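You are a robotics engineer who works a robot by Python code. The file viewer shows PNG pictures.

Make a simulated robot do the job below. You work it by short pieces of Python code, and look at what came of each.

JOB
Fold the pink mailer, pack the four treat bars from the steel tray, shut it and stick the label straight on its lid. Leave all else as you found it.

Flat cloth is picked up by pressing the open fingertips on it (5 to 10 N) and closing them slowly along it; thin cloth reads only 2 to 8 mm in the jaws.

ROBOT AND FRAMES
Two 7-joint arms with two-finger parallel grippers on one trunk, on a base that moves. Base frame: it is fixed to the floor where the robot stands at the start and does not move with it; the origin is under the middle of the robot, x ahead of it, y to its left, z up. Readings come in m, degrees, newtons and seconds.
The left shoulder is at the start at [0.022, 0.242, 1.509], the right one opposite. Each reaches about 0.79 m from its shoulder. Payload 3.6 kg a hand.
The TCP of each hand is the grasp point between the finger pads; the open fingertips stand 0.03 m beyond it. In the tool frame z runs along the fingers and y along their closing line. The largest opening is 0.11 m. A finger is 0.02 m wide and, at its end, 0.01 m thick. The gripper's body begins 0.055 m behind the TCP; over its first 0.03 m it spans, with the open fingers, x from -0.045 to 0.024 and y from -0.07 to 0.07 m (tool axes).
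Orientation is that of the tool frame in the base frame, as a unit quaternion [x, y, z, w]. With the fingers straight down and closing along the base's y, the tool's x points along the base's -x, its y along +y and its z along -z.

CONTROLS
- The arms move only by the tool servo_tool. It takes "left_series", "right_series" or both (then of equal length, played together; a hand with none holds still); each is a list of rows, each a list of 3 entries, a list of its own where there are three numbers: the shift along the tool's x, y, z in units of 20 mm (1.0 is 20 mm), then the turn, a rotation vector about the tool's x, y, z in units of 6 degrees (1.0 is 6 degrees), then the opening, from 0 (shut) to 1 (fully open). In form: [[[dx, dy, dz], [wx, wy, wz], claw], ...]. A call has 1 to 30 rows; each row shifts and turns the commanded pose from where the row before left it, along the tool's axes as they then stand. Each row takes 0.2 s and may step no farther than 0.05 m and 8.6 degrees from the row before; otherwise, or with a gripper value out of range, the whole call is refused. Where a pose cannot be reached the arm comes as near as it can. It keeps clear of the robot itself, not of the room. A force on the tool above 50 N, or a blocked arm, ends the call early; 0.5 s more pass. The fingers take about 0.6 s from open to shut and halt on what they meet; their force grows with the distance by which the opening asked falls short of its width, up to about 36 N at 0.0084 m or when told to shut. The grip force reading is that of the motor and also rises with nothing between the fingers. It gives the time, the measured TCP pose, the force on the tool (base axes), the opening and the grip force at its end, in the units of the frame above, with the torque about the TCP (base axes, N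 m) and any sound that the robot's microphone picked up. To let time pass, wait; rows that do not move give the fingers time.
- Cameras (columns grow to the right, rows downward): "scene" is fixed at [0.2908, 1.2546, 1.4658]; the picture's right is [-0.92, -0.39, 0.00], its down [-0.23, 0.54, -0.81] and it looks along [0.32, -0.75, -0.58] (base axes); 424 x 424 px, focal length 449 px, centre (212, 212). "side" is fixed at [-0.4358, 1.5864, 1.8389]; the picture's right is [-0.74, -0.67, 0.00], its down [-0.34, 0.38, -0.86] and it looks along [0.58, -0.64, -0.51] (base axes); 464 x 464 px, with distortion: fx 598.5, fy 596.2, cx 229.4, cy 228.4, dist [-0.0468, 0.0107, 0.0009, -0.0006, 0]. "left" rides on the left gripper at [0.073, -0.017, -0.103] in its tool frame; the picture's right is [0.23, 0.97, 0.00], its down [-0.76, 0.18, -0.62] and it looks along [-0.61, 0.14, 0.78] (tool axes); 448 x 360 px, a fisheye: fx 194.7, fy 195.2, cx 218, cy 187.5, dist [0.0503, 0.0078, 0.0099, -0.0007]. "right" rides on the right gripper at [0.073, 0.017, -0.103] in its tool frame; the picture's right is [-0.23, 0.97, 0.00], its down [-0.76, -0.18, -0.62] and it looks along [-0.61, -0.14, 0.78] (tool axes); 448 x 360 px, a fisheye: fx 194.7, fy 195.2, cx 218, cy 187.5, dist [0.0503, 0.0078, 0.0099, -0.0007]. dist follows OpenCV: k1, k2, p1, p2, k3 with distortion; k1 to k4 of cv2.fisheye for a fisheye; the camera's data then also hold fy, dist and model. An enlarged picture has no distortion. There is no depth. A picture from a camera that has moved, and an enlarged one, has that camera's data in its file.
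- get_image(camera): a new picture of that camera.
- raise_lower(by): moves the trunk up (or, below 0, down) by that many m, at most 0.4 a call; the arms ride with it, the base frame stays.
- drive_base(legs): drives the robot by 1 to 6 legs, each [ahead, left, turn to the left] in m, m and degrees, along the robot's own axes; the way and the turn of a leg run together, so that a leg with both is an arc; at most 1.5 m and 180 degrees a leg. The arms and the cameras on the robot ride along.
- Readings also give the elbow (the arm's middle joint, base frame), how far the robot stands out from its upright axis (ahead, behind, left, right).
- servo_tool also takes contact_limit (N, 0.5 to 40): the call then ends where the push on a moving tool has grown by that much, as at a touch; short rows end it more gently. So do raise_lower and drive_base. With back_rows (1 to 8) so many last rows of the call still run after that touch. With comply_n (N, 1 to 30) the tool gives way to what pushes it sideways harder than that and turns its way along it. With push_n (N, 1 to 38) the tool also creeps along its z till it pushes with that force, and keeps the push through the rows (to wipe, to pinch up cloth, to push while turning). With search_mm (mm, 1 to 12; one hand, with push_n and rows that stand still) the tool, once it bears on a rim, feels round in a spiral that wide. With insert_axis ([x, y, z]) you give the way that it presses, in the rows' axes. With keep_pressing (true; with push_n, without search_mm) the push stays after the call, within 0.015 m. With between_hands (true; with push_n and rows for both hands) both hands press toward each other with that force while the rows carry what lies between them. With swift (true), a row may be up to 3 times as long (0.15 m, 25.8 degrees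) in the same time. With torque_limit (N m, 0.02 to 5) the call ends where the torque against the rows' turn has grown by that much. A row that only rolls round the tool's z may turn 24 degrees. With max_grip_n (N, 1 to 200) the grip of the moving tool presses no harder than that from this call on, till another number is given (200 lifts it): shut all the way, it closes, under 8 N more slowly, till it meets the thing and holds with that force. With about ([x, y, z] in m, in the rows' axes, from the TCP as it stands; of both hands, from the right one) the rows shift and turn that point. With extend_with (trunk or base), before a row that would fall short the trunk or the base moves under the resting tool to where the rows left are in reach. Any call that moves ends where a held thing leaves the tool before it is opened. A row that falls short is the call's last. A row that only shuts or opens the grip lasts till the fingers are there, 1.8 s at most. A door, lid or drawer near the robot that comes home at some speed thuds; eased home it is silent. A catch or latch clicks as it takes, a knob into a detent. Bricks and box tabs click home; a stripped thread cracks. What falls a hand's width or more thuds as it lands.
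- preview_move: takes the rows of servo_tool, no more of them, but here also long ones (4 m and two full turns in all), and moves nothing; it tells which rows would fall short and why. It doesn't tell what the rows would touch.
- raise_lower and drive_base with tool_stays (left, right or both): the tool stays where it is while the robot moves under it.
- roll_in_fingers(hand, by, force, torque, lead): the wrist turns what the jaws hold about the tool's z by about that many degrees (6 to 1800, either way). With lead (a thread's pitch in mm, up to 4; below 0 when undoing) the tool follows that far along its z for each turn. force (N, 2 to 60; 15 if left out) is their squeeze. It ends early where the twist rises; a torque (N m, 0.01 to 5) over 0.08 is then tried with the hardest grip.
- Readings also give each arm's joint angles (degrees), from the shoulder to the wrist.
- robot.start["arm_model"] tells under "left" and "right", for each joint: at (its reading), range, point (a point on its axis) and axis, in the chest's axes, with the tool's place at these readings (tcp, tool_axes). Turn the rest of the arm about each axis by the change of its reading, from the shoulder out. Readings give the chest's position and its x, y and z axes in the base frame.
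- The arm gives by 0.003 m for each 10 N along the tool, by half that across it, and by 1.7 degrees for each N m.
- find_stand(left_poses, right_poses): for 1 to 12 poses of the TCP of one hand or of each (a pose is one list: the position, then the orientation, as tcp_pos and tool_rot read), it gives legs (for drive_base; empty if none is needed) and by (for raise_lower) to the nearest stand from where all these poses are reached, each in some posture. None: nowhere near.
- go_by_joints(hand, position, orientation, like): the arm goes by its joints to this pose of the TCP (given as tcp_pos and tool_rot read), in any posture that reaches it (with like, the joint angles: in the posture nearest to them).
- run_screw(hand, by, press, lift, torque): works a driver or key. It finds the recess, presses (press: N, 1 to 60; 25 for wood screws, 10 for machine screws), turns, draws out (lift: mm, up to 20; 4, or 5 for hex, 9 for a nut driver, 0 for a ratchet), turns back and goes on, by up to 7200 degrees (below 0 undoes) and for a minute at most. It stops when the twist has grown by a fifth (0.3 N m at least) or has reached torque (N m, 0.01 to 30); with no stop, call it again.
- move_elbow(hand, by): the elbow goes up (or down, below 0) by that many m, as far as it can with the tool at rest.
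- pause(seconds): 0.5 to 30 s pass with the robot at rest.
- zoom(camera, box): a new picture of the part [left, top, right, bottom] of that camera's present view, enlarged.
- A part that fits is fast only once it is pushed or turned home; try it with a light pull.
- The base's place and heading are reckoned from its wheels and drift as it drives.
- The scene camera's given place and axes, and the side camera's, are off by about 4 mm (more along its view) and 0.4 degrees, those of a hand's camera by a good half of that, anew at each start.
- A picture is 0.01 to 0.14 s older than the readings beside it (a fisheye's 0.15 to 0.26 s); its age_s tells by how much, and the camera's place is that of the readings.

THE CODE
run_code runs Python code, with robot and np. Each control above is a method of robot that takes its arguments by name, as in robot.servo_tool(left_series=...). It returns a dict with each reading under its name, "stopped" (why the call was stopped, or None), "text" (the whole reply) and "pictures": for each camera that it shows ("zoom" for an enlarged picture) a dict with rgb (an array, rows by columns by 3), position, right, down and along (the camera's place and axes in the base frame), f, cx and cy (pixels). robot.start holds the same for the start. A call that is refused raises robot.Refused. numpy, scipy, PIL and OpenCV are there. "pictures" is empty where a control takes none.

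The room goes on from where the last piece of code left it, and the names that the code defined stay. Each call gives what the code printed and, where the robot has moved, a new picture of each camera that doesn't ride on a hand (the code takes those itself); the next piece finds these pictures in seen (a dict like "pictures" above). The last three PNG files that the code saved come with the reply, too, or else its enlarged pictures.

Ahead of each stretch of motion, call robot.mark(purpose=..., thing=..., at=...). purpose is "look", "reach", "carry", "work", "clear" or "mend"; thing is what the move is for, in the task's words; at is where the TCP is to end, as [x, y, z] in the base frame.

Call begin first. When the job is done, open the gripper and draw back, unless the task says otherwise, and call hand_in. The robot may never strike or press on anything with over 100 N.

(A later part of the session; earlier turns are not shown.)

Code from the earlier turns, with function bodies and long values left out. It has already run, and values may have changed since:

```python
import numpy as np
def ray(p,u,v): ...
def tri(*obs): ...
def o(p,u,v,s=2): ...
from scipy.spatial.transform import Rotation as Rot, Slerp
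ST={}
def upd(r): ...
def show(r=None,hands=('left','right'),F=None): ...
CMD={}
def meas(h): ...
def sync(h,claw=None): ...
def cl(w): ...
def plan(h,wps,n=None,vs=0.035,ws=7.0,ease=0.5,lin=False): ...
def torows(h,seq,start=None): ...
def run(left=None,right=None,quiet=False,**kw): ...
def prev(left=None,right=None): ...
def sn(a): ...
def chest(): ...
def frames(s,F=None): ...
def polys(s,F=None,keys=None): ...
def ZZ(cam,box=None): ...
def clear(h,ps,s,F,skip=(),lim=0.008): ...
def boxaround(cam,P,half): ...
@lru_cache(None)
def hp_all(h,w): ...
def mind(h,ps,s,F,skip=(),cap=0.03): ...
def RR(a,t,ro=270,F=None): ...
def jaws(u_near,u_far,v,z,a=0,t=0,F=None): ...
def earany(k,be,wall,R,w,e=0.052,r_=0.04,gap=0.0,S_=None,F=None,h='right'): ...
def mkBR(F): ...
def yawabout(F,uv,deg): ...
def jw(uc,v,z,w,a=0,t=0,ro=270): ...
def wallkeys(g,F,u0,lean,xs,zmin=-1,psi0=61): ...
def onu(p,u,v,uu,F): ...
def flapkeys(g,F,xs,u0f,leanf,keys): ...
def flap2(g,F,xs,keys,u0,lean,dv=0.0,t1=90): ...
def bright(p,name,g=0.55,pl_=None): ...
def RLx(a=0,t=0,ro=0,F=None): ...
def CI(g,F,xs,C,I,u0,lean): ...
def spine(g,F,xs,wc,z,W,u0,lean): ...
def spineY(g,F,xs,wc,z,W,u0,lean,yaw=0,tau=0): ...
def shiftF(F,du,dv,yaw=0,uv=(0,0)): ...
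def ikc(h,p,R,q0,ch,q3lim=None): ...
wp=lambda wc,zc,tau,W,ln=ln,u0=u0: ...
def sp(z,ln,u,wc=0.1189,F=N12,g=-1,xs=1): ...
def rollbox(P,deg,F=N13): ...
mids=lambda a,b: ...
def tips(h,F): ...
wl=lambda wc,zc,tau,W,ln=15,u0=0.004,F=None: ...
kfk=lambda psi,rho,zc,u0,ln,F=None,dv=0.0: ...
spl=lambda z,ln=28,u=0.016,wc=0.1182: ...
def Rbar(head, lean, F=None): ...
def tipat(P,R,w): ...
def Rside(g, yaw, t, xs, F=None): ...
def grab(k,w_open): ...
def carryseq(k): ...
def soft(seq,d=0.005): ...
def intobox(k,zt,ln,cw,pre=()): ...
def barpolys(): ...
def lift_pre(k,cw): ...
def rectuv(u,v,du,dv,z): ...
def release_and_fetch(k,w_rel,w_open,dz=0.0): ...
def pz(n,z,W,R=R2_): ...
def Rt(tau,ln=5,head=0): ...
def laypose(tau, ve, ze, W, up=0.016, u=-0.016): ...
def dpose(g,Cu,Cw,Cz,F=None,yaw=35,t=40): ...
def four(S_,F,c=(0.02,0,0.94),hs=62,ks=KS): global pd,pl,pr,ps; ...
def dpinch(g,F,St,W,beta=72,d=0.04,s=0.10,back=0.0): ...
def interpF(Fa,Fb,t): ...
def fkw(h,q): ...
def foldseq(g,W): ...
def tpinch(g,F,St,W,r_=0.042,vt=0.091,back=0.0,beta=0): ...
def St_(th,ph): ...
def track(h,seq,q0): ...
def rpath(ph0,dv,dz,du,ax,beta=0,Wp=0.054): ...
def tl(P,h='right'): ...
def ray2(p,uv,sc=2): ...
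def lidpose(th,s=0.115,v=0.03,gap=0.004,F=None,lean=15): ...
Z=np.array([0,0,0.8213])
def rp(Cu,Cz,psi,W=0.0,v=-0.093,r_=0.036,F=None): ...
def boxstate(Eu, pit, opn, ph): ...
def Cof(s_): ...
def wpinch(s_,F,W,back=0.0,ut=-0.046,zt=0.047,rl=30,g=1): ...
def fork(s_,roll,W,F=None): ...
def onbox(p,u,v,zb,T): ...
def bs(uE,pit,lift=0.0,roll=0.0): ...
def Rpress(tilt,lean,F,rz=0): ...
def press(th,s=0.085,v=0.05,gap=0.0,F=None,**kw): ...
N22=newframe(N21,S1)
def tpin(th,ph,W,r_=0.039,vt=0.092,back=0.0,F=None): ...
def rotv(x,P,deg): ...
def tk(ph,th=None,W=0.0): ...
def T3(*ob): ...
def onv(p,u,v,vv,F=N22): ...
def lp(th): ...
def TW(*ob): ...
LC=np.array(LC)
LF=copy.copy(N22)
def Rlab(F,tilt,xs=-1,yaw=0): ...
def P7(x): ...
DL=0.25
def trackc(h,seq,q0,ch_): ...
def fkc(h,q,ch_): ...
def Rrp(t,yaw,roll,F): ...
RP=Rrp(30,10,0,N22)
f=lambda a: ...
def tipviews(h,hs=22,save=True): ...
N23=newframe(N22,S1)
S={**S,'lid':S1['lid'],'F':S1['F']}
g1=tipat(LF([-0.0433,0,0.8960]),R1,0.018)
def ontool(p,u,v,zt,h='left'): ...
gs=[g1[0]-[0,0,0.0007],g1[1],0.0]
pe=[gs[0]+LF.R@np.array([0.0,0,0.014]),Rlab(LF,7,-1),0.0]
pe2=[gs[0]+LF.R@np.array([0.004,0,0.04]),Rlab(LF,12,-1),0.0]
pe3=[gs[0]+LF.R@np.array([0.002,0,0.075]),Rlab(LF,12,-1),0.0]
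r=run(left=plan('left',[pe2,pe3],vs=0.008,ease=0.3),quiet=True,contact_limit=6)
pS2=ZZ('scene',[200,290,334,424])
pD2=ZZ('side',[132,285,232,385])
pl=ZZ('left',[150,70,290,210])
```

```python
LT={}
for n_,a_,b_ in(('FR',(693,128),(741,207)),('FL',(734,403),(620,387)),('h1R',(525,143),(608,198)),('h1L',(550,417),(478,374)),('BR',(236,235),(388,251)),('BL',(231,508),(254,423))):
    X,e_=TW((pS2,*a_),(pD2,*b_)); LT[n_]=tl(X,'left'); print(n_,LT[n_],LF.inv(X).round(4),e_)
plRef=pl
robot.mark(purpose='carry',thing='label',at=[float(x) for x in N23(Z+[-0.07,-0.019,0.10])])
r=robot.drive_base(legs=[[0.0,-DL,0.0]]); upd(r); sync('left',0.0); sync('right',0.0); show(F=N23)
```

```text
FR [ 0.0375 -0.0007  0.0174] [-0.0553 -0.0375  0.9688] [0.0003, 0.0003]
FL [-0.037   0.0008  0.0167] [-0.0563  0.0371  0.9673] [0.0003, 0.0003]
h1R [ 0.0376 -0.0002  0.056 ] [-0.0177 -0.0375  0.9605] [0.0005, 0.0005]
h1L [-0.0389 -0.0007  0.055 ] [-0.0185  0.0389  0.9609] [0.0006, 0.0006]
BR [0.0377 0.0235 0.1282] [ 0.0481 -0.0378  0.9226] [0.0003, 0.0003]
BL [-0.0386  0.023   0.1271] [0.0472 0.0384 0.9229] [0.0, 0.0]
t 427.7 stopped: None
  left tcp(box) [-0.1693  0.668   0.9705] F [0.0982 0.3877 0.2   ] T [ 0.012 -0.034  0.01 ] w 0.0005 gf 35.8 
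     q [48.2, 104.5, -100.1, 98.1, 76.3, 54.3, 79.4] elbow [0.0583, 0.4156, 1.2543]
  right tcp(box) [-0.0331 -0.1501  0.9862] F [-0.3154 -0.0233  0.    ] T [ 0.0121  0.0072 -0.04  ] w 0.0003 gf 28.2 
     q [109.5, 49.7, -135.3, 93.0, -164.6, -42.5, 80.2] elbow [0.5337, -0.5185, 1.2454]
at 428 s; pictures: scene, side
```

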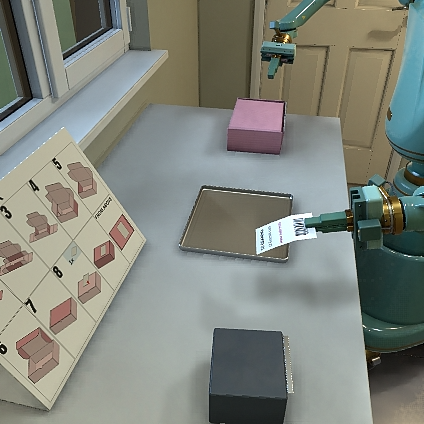

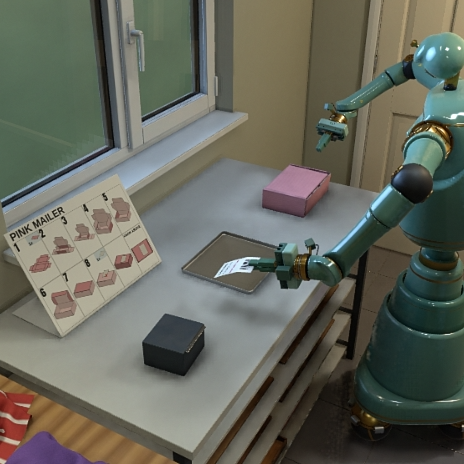

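```python
TAU=15; VL=-0.019
FE=np.array([0,0,0.0147]); BE=np.array([0,0.023,0.1254])   # label's front and far edges in the tool frame
def labpose(front,tau=TAU,F=None,yaw=0):
    F=F or N23; R=Rlab(F,tau,-1,yaw); return [F(Z+np.array(front))-R.apply(FE),R,0.0]
Rh=Rlab(N23,TAU,-1); dd=Rh.apply(BE-FE)@N23.R; print('far edge from front edge',dd.round(4))
hover=labpose([0.057-dd[0],VL,0.074+0.016-dd[2]])
cL=CMD['left']; mid=[N23(Z+[-0.095,0.32,0.165]),Slerp([0,1],Rot.concatenate([cL[1],Rh]))(0.6),0.0]; near=[hover[0]+N23.R@np.array([0,0.11,0.012]),Rh,0.0]
seq=plan('left',[mid,near,hover],vs=0.035,ease=0.8); ch0=chest()
o_=trackc('left',seq,ST['left_joint angles'],ch0); print(len(seq),max(x[1] for x in o_),min(x[2] for x in o_),[x[0].round(0).tolist() for x in o_[::5]+[o_[-1]]])
print('far edge heights',[round(float((x[0]+x[1].apply(BE))[2]-0.8213),3) for x in seq[::2]])
print('box',min(mind('left',x,S,N23,cap=0.1)[0] for x in seq))
fin=labpose([-0.0553,VL,0.0878]); print(clear('left',fin,S,N23,lim=0.02))
prev(left=seq); CMD['left']=hover; prev_ok=robot.preview_move; CMD['left']=cL
r=robot.preview_move(left_series=torows('left',seq[1::2]+[hover,fin,[fin[0]-fin[1].apply([0,0,0.05]),fin[1],0]])); print(r['text'])
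```

```text
far edge from front edge [ 0.101   0.     -0.0509]
26 2.088420452455266e-05 6.181911678968561 [[49.0, 104.0, -100.0, 100.0, 78.0, 53.0, 78.0], [50.0, 104.0, -97.0, 118.0, 98.0, 52.0, 51.0], [53.0, 86.0, -93.0, 136.0, 121.0, 72.0, 6.0], [56.0, 49.0, -90.0, 133.0, 120.0, 105.0, -30.0], [57.0, 19.0, -89.0, 114.0, 115.0, 118.0, -42.0], [56.0, 4.0, -90.0, 100.0, 114.0, 119.0, -42.0], [56.0, 4.0, -90.0, 100.0, 114.0, 119.0, -42.0]]
far edge heights [0.102, 0.104, 0.107, 0.11, 0.112, 0.113, 0.113, 0.111, 0.108, 0.104, 0.1, 0.095, 0.091]
box 0.05396742808029594
[('f+', 'F', 8.2), ('f+', 'lid', 2.5), ('f+', 'tuck', 8.1), ('f-', 'lid', 12.1)]
preview left 26 every row is in reach
every row is in reach
at 428 s; pictures: scene, side
```

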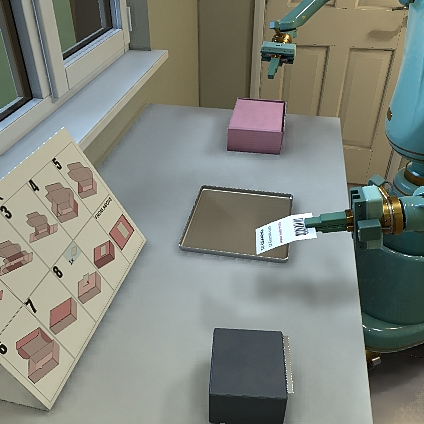

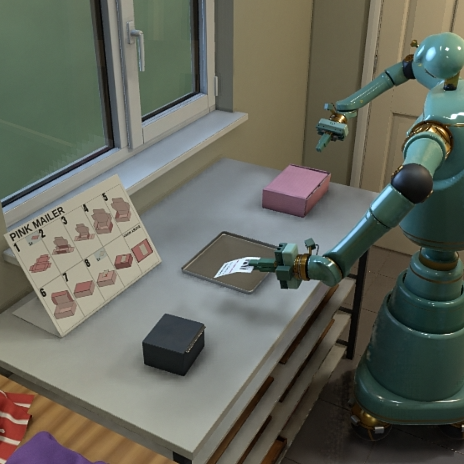

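```python
r=run(left=seq,quiet=True); show(F=N23,hands=('left',)); print(r.get('heard'))
psB2=ZZ('scene',boxaround('scene',N22([0,0,0.86]),40)); pdB2=ZZ('side',boxaround('side',N22([0,0,0.86]),40)); prL=ZZ('right',[120,30,340,250])
def labwire():
    p_,R_=meas('left'); return [[p_+R_.apply(np.array([x_,0,0])+q_) for x_,q_ in((.038,FE),(.038,np.array([0,0,0.0532])),(.038,BE),(-.038,BE),(-.038,np.array([0,0,0.0532])),(-.038,FE),(.038,FE))]]
def goalwire():
    T=frames(S,N23)['lid']; return [[T[:3,3]+(0.0765-u_)*T[:3,0]+v_*N23.R[:,1]+[0,0,0.0012] for u_,v_ in((.057,VL+.038),(.057,VL-.038),(-.057,VL-.038),(-.057,VL+.038),(.057,VL+.038))]]
P_=polys(S,N23,['lid'])+labwire()+goalwire()
bright(psB2,'a.png',0.9,P_); bright(pdB2,'b.png',0.9,P_); bright(prL,'c.png',0.9,P_)
```

```text
t 433.2 stopped: None
  left tcp(box) [-0.0603 -0.0208  0.9644] F [-0.168   0.5584 -0.3   ] T [0.0025 0.0097 0.01  ] w 0.0005 gf 35.6 
     q [56.0, 3.8, -90.3, 100.0, 113.1, 119.6, -43.0] elbow [0.4011, 0.1657, 1.0133]
None
at 433 s; pictures: scene, side, a.png, b.png, c.png
```

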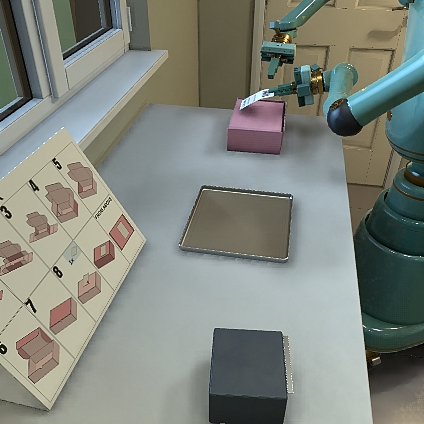

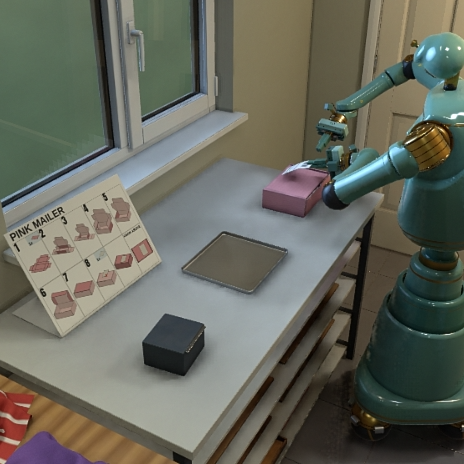

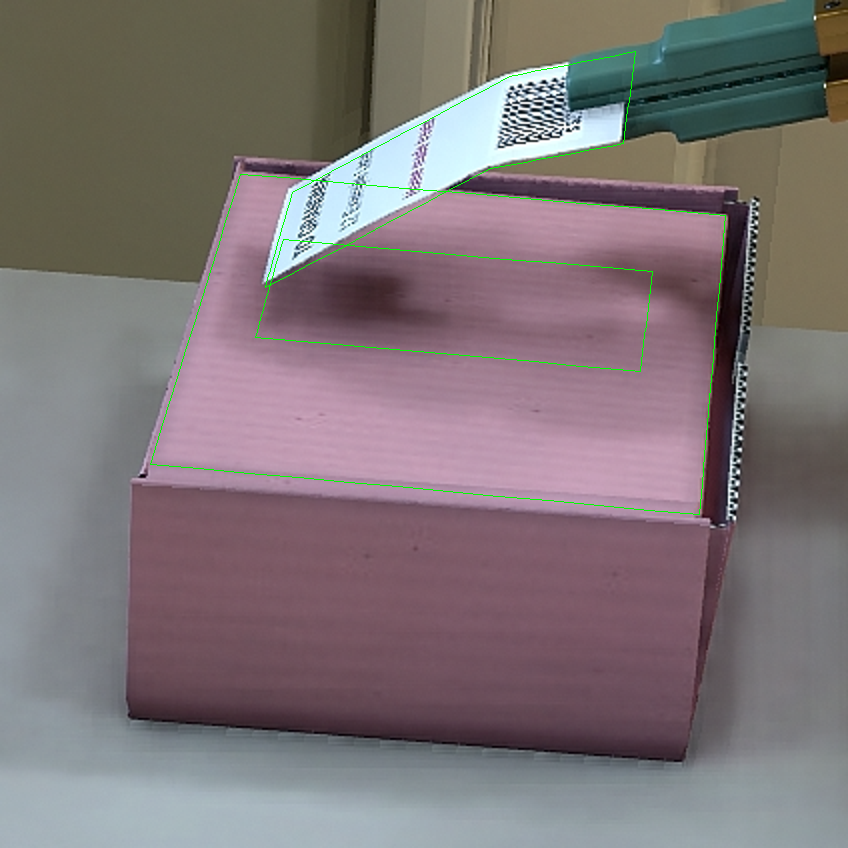

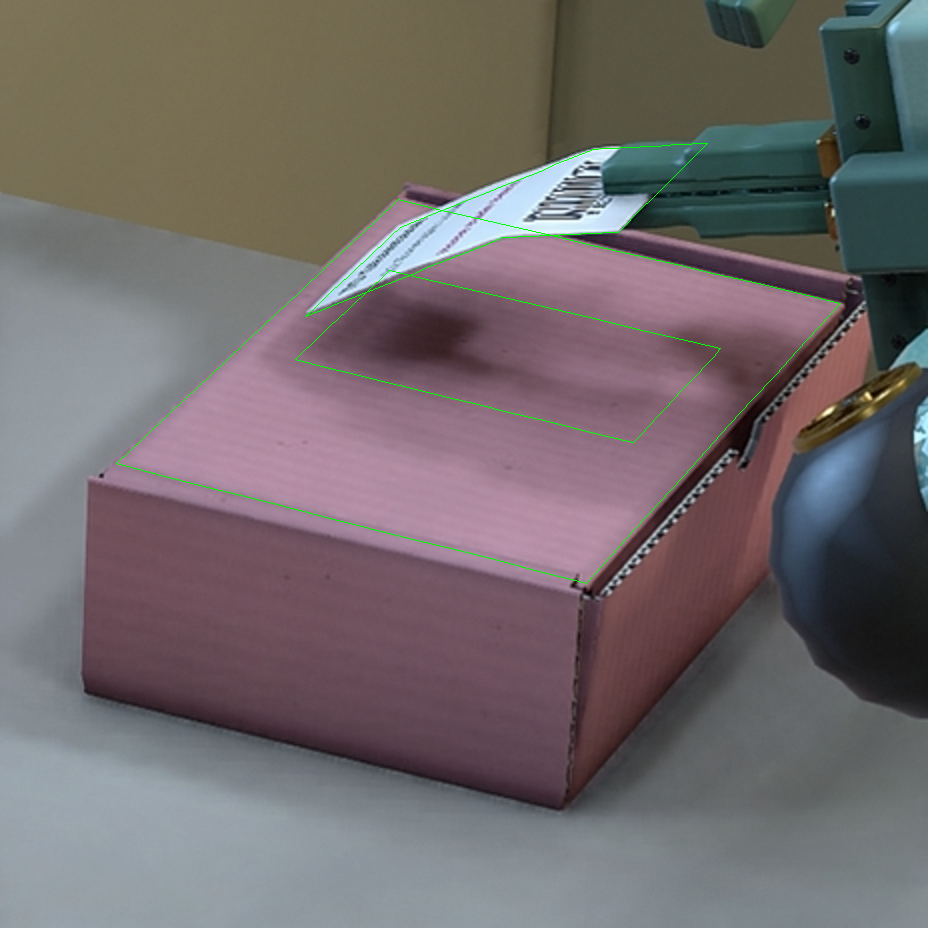

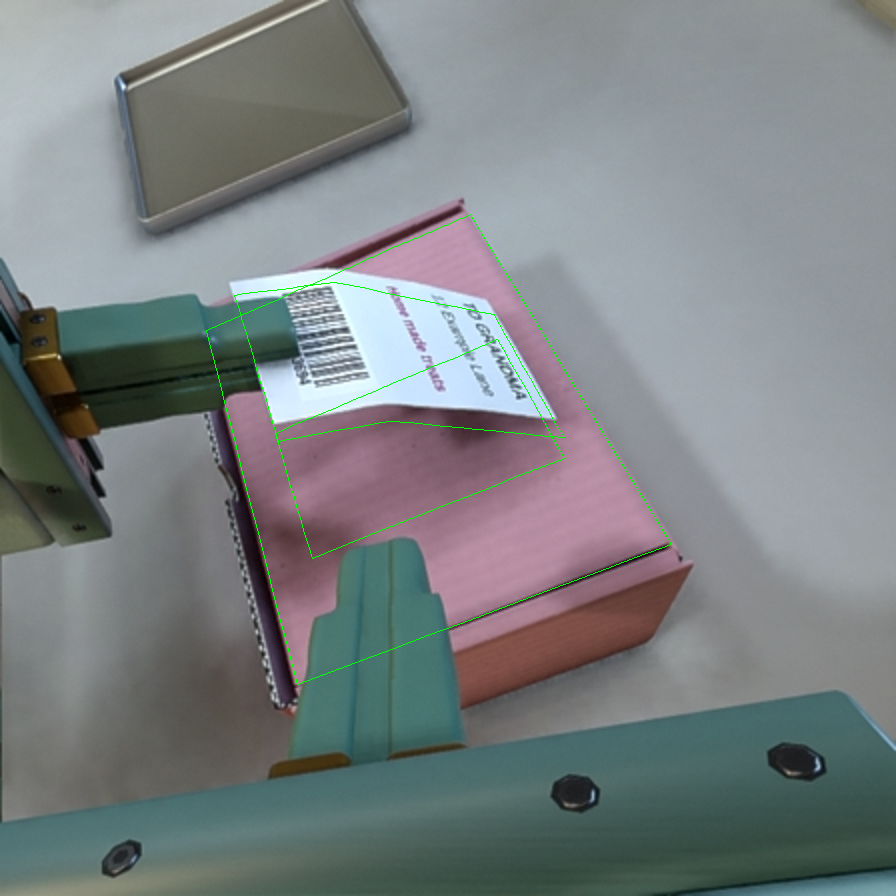

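```python
def T23(*ob):
    X,e_=tri(*[o(p,u,v) for p,u,v in ob]); return (N23.inv(X)-Z).round(4),e_
print('BL',T23((psB2,263,283),(pdB2,308,312),(prL,487,298)))
print('BR',T23((psB2,289,188),(pdB2,400,225),(prL,555,419)))
print('FL',T23((psB2,622,140),(pdB2,621,230),(prL,230,283)))
def onzz(p,u,v,z): 
    o_,d=ray(*o(p,u,v)); return (N23.inv(o_+d*(0.8213+z-o_[2])/d[2])-Z).round(4)
def ang(a,b): d=b-a; return round(float(np.degrees(np.arctan2(-d[0],d[1]))),2)
for nm,p,e1,z1,e2 in(('scene',psB2,((289,188),(263,283)),0.091,((726,215),(702,513))),('right',prL,((555,419),(487,298)),0.091,((670,545),(465,210)))):
    print(nm,'label far edge',ang(onzz(p,*e1[0],z1),onzz(p,*e1[1],z1)),'lid edge',ang(onzz(p,*e2[0],0.072),onzz(p,*e2[1],0.072)))
print('right: label front edge',ang(onzz(prL,275,423,0.141),onzz(prL,230,283,0.141)),'lid front',ang(onzz(prL,296,684,0.071),onzz(prL,226,410,0.071)))
print((N23.R.T@meas('left')[1].as_matrix()).round(4))
```

```text
BL (array([0.0538, 0.0224, 0.0927]), [0.0014, 0.0017, 0.0006])
BR (array([ 0.054 , -0.0526,  0.0924]), [0.0015, 0.0015, 0.0004])
FL (array([-0.0466,  0.02  ,  0.1416]), [0.0008, 0.0014, 0.0007])
scene label far edge 0.23 lid edge 0.13
right label far edge -0.3 lid edge 0.18
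right: label front edge 0.84 lid front -0.0
[[-0.0005 -0.2568  0.9665]
 [-1.      0.0011 -0.0002]
 [-0.001  -0.9665 -0.2568]]
at 433 s; pictures: none, as the robot has not moved
```

```python
dc=np.array([0.0025,-0.003,0.0]); cL=CMD['left']; cR=CMD['right']
far=np.array([0.057,0.074]); Rr=0.1128
def arc(zf): return labpose(np.array([far[0]-np.sqrt(Rr**2-(zf-far[1])**2),VL,zf])+dc)
Lw=[arc(0.1245),arc(0.112),arc(0.10),arc(0.0885)]
def rpress(u,v,h): 
    zl=0.0744-(0.0765-u)*sn(1.3); return [N23(Z+[u,v,zl+h])-RP.apply([-0.01,0,0.03]),RP,0.0]
Ls=plan('left',Lw,n=10,ease=0.8); Rs=plan('right',[tipat(N23(Z+[0.02,-0.07,0.135]),RP,0),rpress(0.038,VL,0.012)],n=10,ease=0.8)
print([(N23.inv(x[0]+x[1].apply(FE))-Z).round(4).tolist() for x in Ls[::3]])
# clearance between the hands
from scipy.spatial import cKDTree
def hgap(l,r_): return cKDTree(l[1].apply(hp_all('left',0.001))+l[0]).query(r_[1].apply(hp_all('right',0.0))+r_[0])[0].min()
print([round(hgap(l,r_),3) for l,r_ in zip(Ls,Rs)]); prev(left=Ls); prev(right=Rs)
robot.mark(purpose='carry',thing='label',at=[float(x) for x in Ls[-1][0]])
r=run(left=Ls,right=Rs,quiet=True); show(F=N23); print(r.get('heard'))
psB2=ZZ('scene',boxaround('scene',N23([0,-0.02,0.895]),28)); pdB2=ZZ('side',boxaround('side',N23([0,-0.02,0.895]),28)); prL=ZZ('right',[120,50,340,270])
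P_=goalwire(); bright(psB2,'a.png',0.9,P_); bright(pdB2,'b.png',0.9,P_); bright(prL,'c.png',0.9,P_)
```

```text
[[-0.043, -0.0196, 0.1386], [-0.0419, -0.0222, 0.1218], [-0.05, -0.022, 0.101], [-0.0524, -0.022, 0.0885]]
[np.float64(0.076), np.float64(0.077), np.float64(0.069), np.float64(0.061), np.float64(0.057), np.float64(0.055), np.float64(0.056), np.float64(0.055), np.float64(0.056), np.float64(0.056)]
preview left 10 every row is in reach
preview right 10 every row is in reach
t 435.6 stopped: None
  left tcp(box) [-0.0684 -0.0226  0.914 ] F [-0.3851  0.9229  0.7   ] T [-0.0169  0.0146  0.04  ] w 0.0005 gf 36.2 
     q [51.9, 3.0, -93.8, 93.2, 112.2, 114.1, -34.3] elbow [0.3822, 0.1575, 0.9976]
  right tcp(box) [ 0.0354 -0.0409  0.9303] F [0.1952 0.3632 0.6   ] T [ 0.0072 -0.0121  0.03  ] w 0.0003 gf 28.2 
     q [96.5, 25.9, -130.8, 70.8, -152.5, -40.2, 75.2] elbow [0.5831, -0.3966, 1.1961]
None
at 436 s; pictures: scene, side, a.png, b.png, c.png
```

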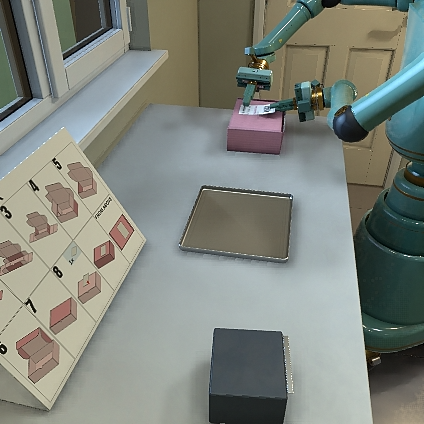

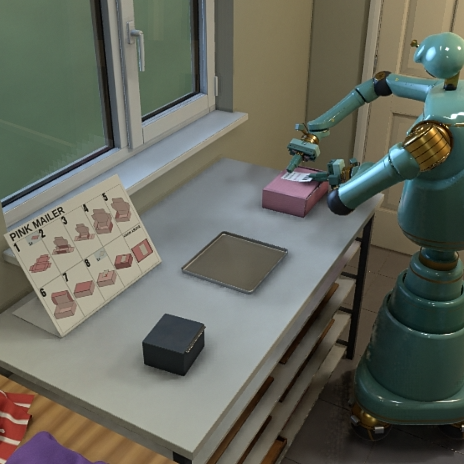

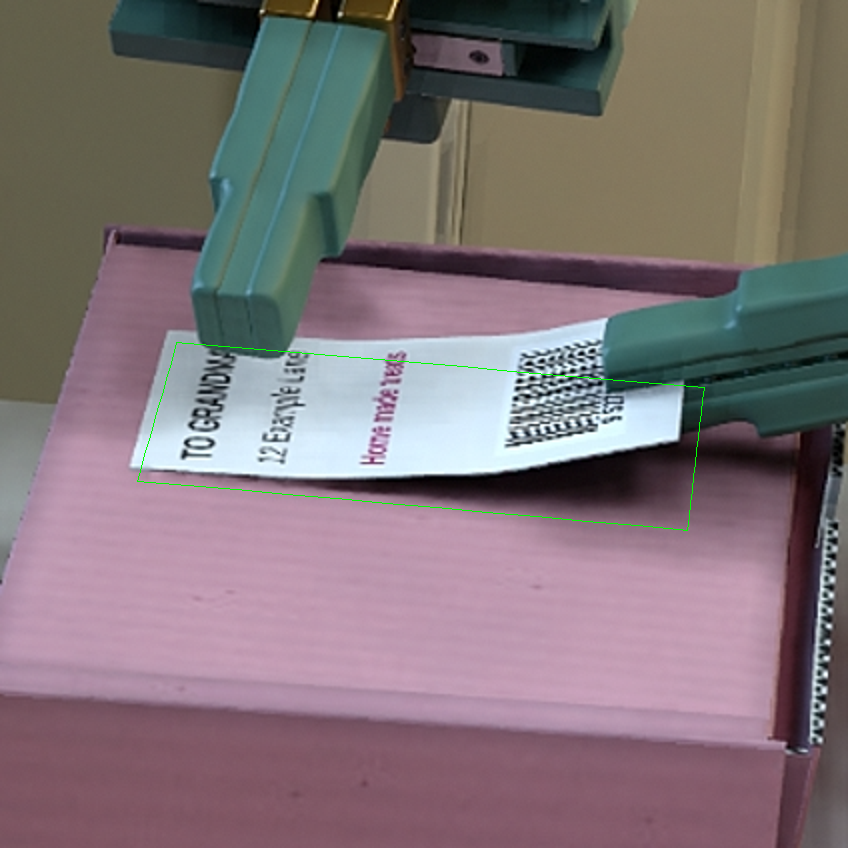

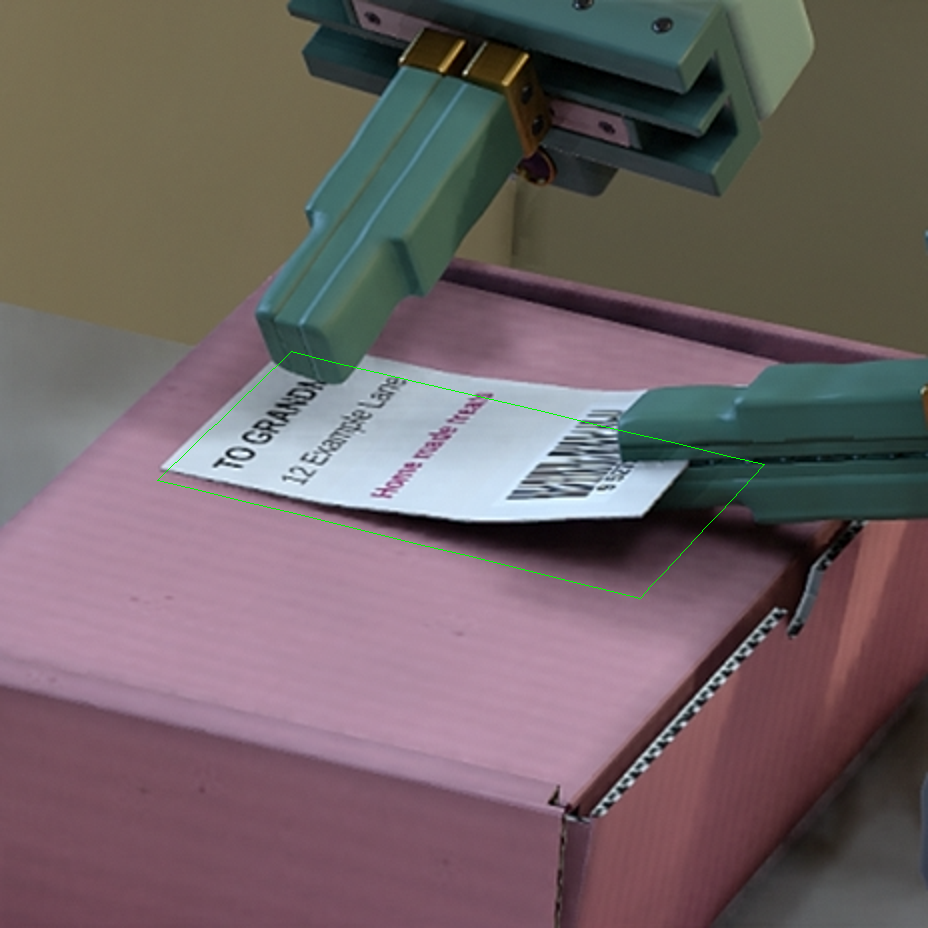

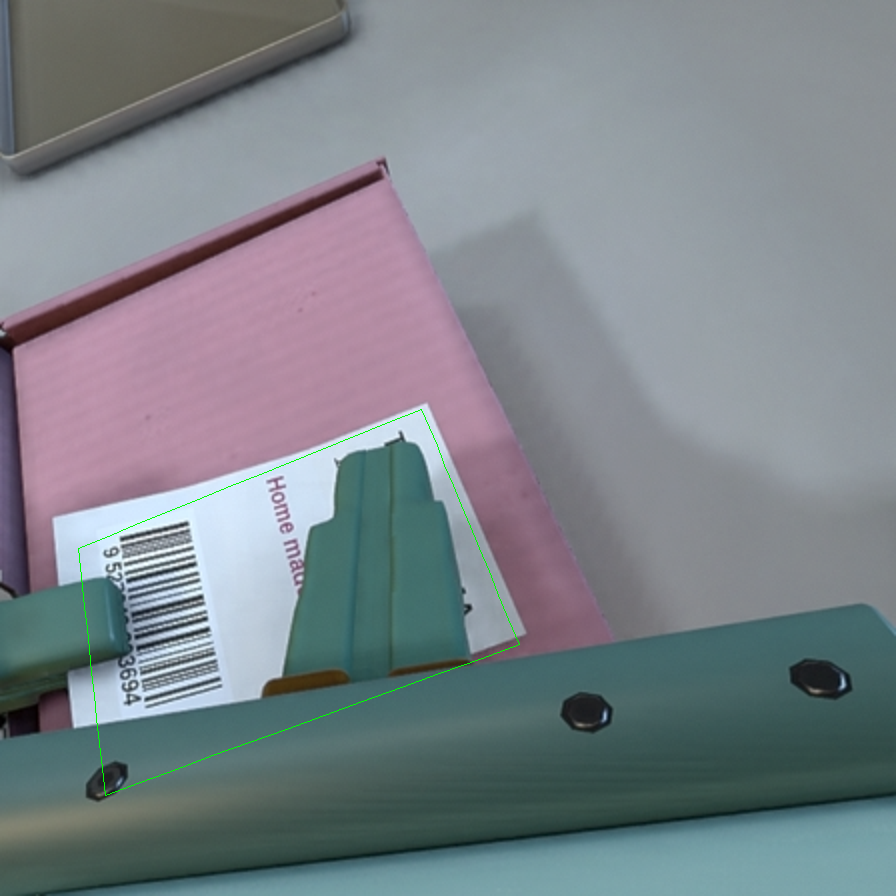

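```python
robot.mark(purpose='work',thing='press the label onto the lid',at=[float(x) for x in rpress(0.036,VL,0)[0]])
Rs=[rpress(0.037,VL,0.006),rpress(0.036,VL,0.001),rpress(0.036,VL,-0.002),rpress(0.036,VL,-0.004)]
r=run(right=Rs,quiet=True); show(F=N23); print(r.get('heard'))
print('edge',(N23.inv(meas('right')[0]+meas('right')[1].apply([-0.01,0,0.03]))-Z).round(4))
psB2=ZZ('scene',boxaround('scene',N23([0,-0.02,0.895]),28)); bright(psB2,'a.png',0.9,goalwire())
```

```text
t 436.7 stopped: None
  left tcp(box) [-0.0683 -0.0226  0.9144] F [ 1.5277 -0.0776 -0.7   ] T [-0.1115  0.0076  0.01  ] w 0.0005 gf 35.6 
     q [51.9, 3.0, -93.8, 93.1, 112.3, 113.9, -34.0] elbow [0.3822, 0.1575, 0.9976]
  right tcp(box) [ 0.0318 -0.0396  0.9186] F [ 0.2662 -0.1706 10.7   ] T [ 0.1963 -0.0394  0.01  ] w 0.0003 gf 27.9 
     q [94.3, 25.7, -129.9, 69.4, -152.0, -40.4, 73.5] elbow [0.5787, -0.3956, 1.1847]
None
edge [ 0.0358 -0.0188  0.0739]
at 437 s; pictures: scene, side, a.png
```

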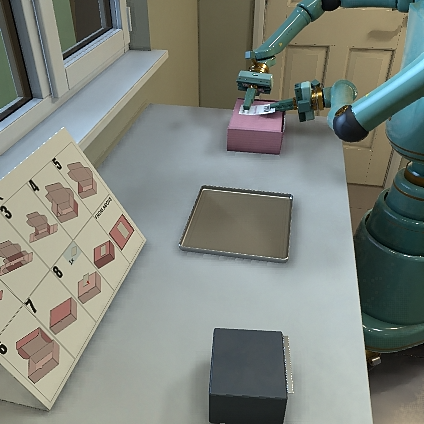

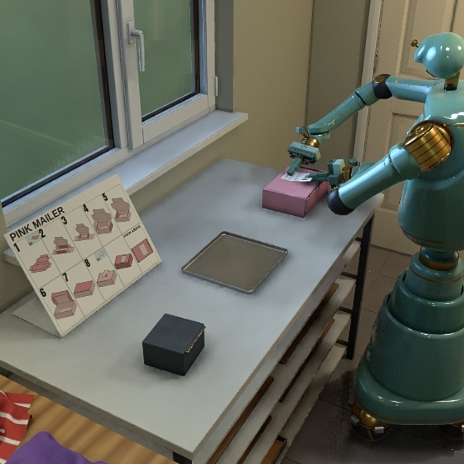

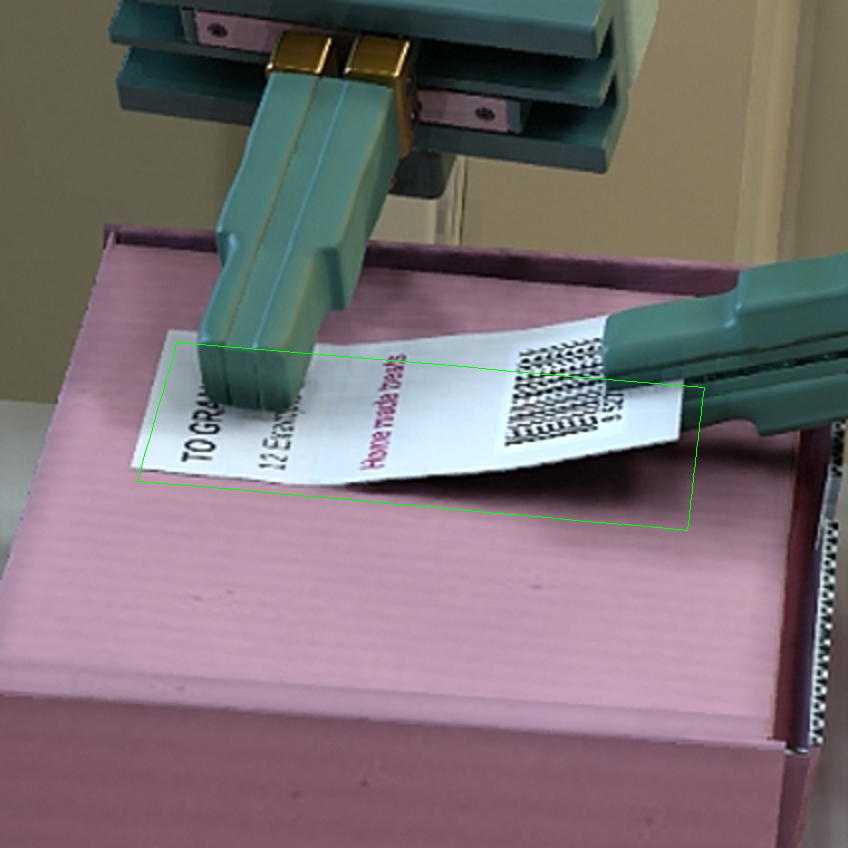

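```python
cL=CMD['left']; o1=[cL[0]+cL[1].apply([0,-0.003,0]),cL[1],cl(0.007)]
w=[[o1[0]+N23.R@np.array([-d,0,h]),o1[1],cl(0.007)] for d,h in((0.008,0.001),(0.02,0.002),(0.036,0.006),(0.05,0.014))]
robot.mark(purpose='clear',thing='let go of the label',at=[float(x) for x in w[-1][0]])
r=run(left=[o1,o1]+w,quiet=True); show(F=N23); print(r.get('heard'))
psB2=ZZ('scene',boxaround('scene',N23([0,-0.02,0.895]),28)); prL=ZZ('right',[120,50,340,270]); bright(psB2,'a.png',0.9,goalwire()); bright(prL,'b.png',0.9)
```

```text
t 438.4 stopped: None
  left tcp(box) [-0.1183 -0.0237  0.9308] F [ 0.3167  0.4356 -0.4   ] T [-0.034 -0.012  0.01 ] w 0.0079 gf 0.2 
     q [48.9, 2.8, -95.2, 102.1, 101.0, 127.0, -45.5] elbow [0.3706, 0.1567, 0.9834]
  right tcp(box) [ 0.0315 -0.0392  0.9185] F [ 0.4097 -0.8259  9.8   ] T [ 0.1963 -0.0394  0.    ] w 0.0003 gf 27.7 
     q [94.3, 25.7, -129.8, 69.5, -152.0, -40.4, 73.4] elbow [0.5787, -0.3956, 1.1847]
None
at 438 s; pictures: scene, side, a.png, b.png
```

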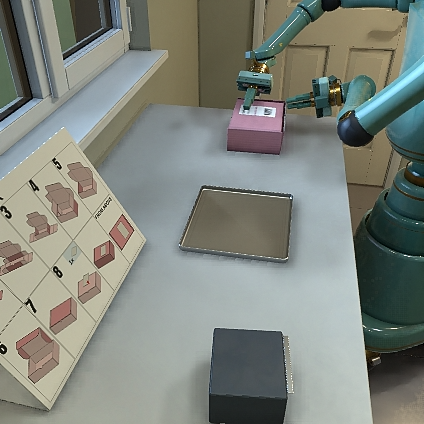

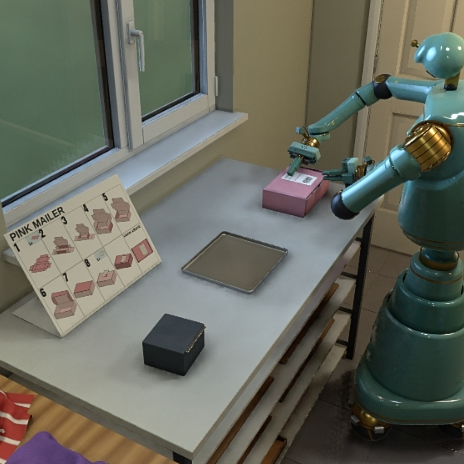

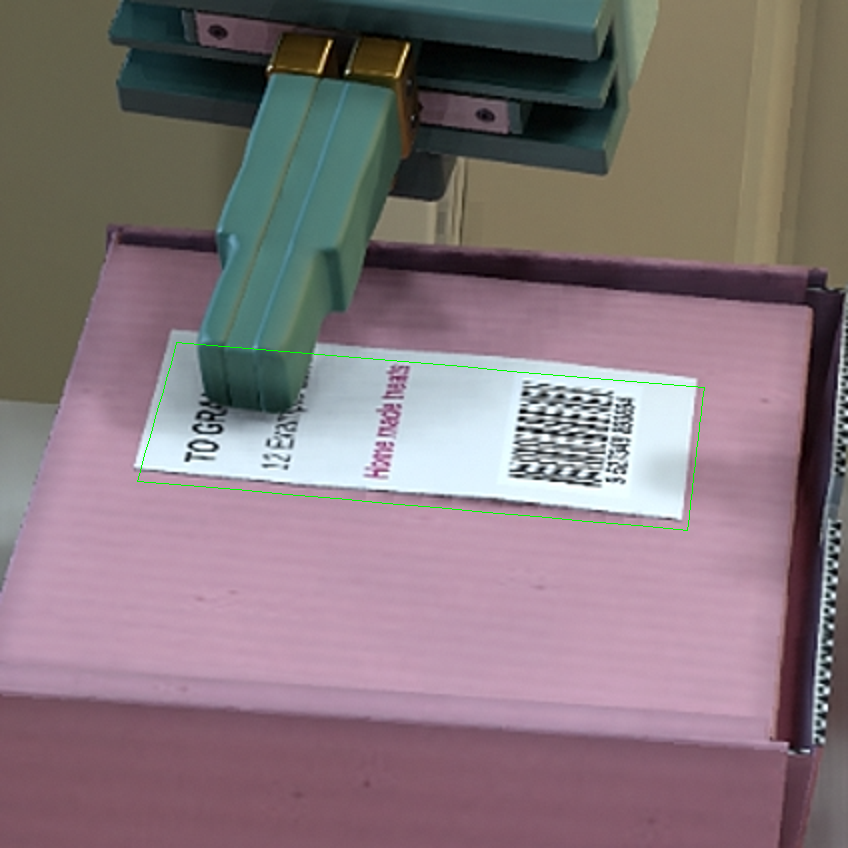

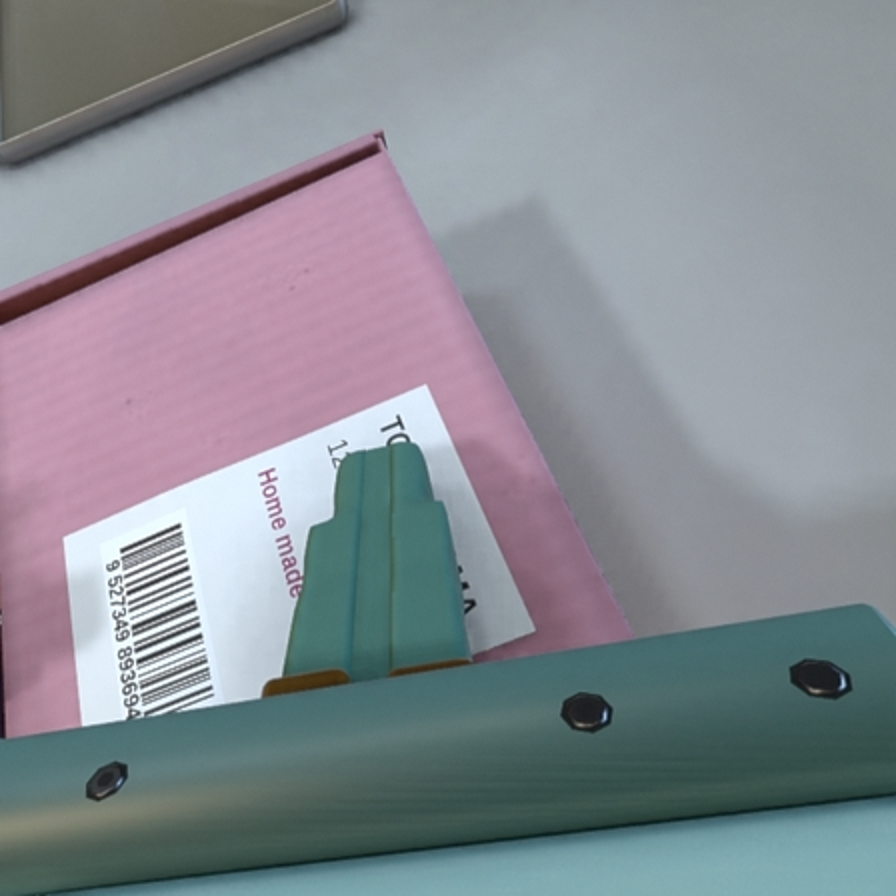

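```python
def hop(u0,u1): return [rpress(u0,VL,0.003),rpress(u0+(u1-u0)*0.3,VL,0.008),rpress(u0+(u1-u0)*0.8,VL,0.008),rpress(u1,VL,0.004),rpress(u1,VL,0.0),rpress(u1,VL,-0.003)]+[rpress(u1,VL,-0.0042)]*3
Rs=hop(0.036,0.001)
cL=CMD['left']; away=[N23(Z+[-0.125,0.20,0.19]),cL[1],cl(0.08)]
Ls=plan('left',[[cL[0]+N23.R@np.array([0,0.06,0.04]),cL[1],cl(0.03)],away],n=len(Rs)); prev(left=Ls); prev(right=Rs+hop(0.001,-0.037))
print([round(hgap(l,r_),3) for l,r_ in zip(Ls,Rs)])
robot.mark(purpose='work',thing='press the label onto the lid',at=[float(x) for x in Rs[-1][0]])
r=run(left=Ls,right=Rs,quiet=True); show(F=N23); print(r.get('heard'))
if not r['stopped']:
    Rs=hop(0.001,-0.037); robot.mark(purpose='work',thing='press the label onto the lid',at=[float(x) for x in Rs[-1][0]])
    r=run(right=Rs,quiet=True); show(F=N23,hands=('right',)); print(r.get('heard'))
psB2=ZZ('scene',boxaround('scene',N23([0,-0.02,0.895]),28)); bright(psB2,'a.png',0.9,goalwire())
```

```text
preview left 9 every row is in reach
preview right 18 every row is in reach
[np.float64(0.078), np.float64(0.084), np.float64(0.098), np.float64(0.117), np.float64(0.143), np.float64(0.171), np.float64(0.197), np.float64(0.22), np.float64(0.236)]
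t 440.6 stopped: None
  left tcp(box) [-0.1269  0.199   1.0078] F [-0.1693  0.1461 -0.1   ] T [ 0.0097 -0.0025  0.01  ] w 0.08 gf 0.1 
     q [54.6, 47.4, -92.4, 143.7, 109.6, 120.5, -42.6] elbow [0.2847, 0.367, 1.0642]
  right tcp(box) [-0.0034 -0.0405  0.9179] F [-0.3619  0.6075  9.4   ] T [ 0.2303 -0.0274  0.01  ] w 0.0003 gf 27.9 
     q [95.4, 30.7, -129.8, 80.9, -153.1, -32.7, 67.2] elbow [0.5743, -0.4223, 1.1945]
None
t 442.5 stopped: None
  right tcp(box) [-0.0403 -0.0409  0.9167] F [-0.8518 -0.9189  9.6   ] T [ 0.235  -0.0905  0.01  ] w 0.0003 gf 27.9 
     q [96.2, 34.8, -130.8, 91.0, -150.8, -26.0, 58.7] elbow [0.5705, -0.446, 1.1982]
None
at 443 s; pictures: scene, side, a.png
```

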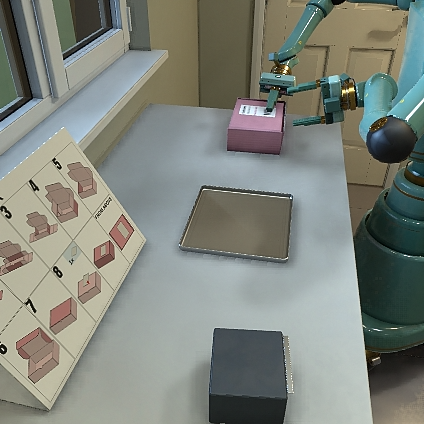

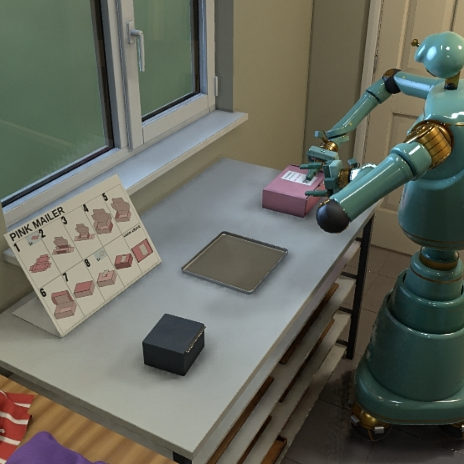

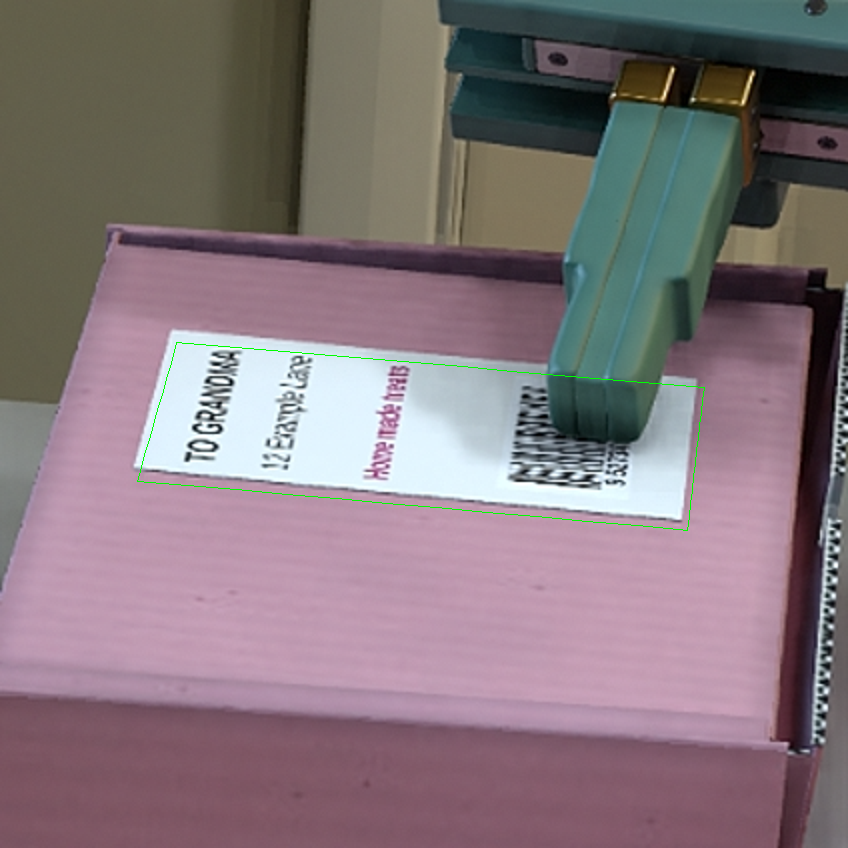

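```python
cR=CMD['right']; fin=tipat(N23(Z+[-0.06,-0.19,0.15]),Rrp(22,8,0,N23),0.08)
seq=[rpress(-0.037,VL,0.003)]; CMD['right']=seq[0]; seq+=plan('right',[[rpress(-0.037,VL-0.015,0.03)[0],RP,cl(0.01)],fin],vs=0.03); CMD['right']=cR
prev(right=seq)
robot.mark(purpose='clear',thing='pink mailer',at=[float(x) for x in fin[0]])
r=run(right=seq,quiet=True); show(F=N23); print(r.get('heard'))
r=robot.pause(seconds=2); upd(r)
psF=ZZ('scene',boxaround('scene',N22([0,0,0.86]),40)); pdF=ZZ('side',boxaround('side',N22([0,0,0.86]),40)); prF=ZZ('right',[130,30,340,240])
bright(psF,'a.png',0.9); bright(pdF,'b.png',0.9); bright(prF,'c.png',0.9)
```

```text
preview right 10 every row is in reach
t 445.0 stopped: None
  left tcp(box) [-0.1267  0.1996  1.0089] F [ 0.2171 -0.3645  0.6   ] T [-0.0363  0.0195  0.03  ] w 0.08 gf 0.1 
     q [54.5, 47.3, -92.5, 143.5, 109.5, 120.4, -42.5] elbow [0.2808, 0.3658, 1.0607]
  right tcp(box) [-0.0634 -0.2203  0.9819] F [ 0.1693 -0.1461 -0.3   ] T [ 0.0048 -0.0218  0.02  ] w 0.08 gf 0.0 
     q [109.8, 56.7, -143.0, 88.9, -150.0, -61.3, 70.5] elbow [0.5116, -0.5534, 1.2404]
None
at 447 s; pictures: scene, side, a.png, b.png, c.png
```

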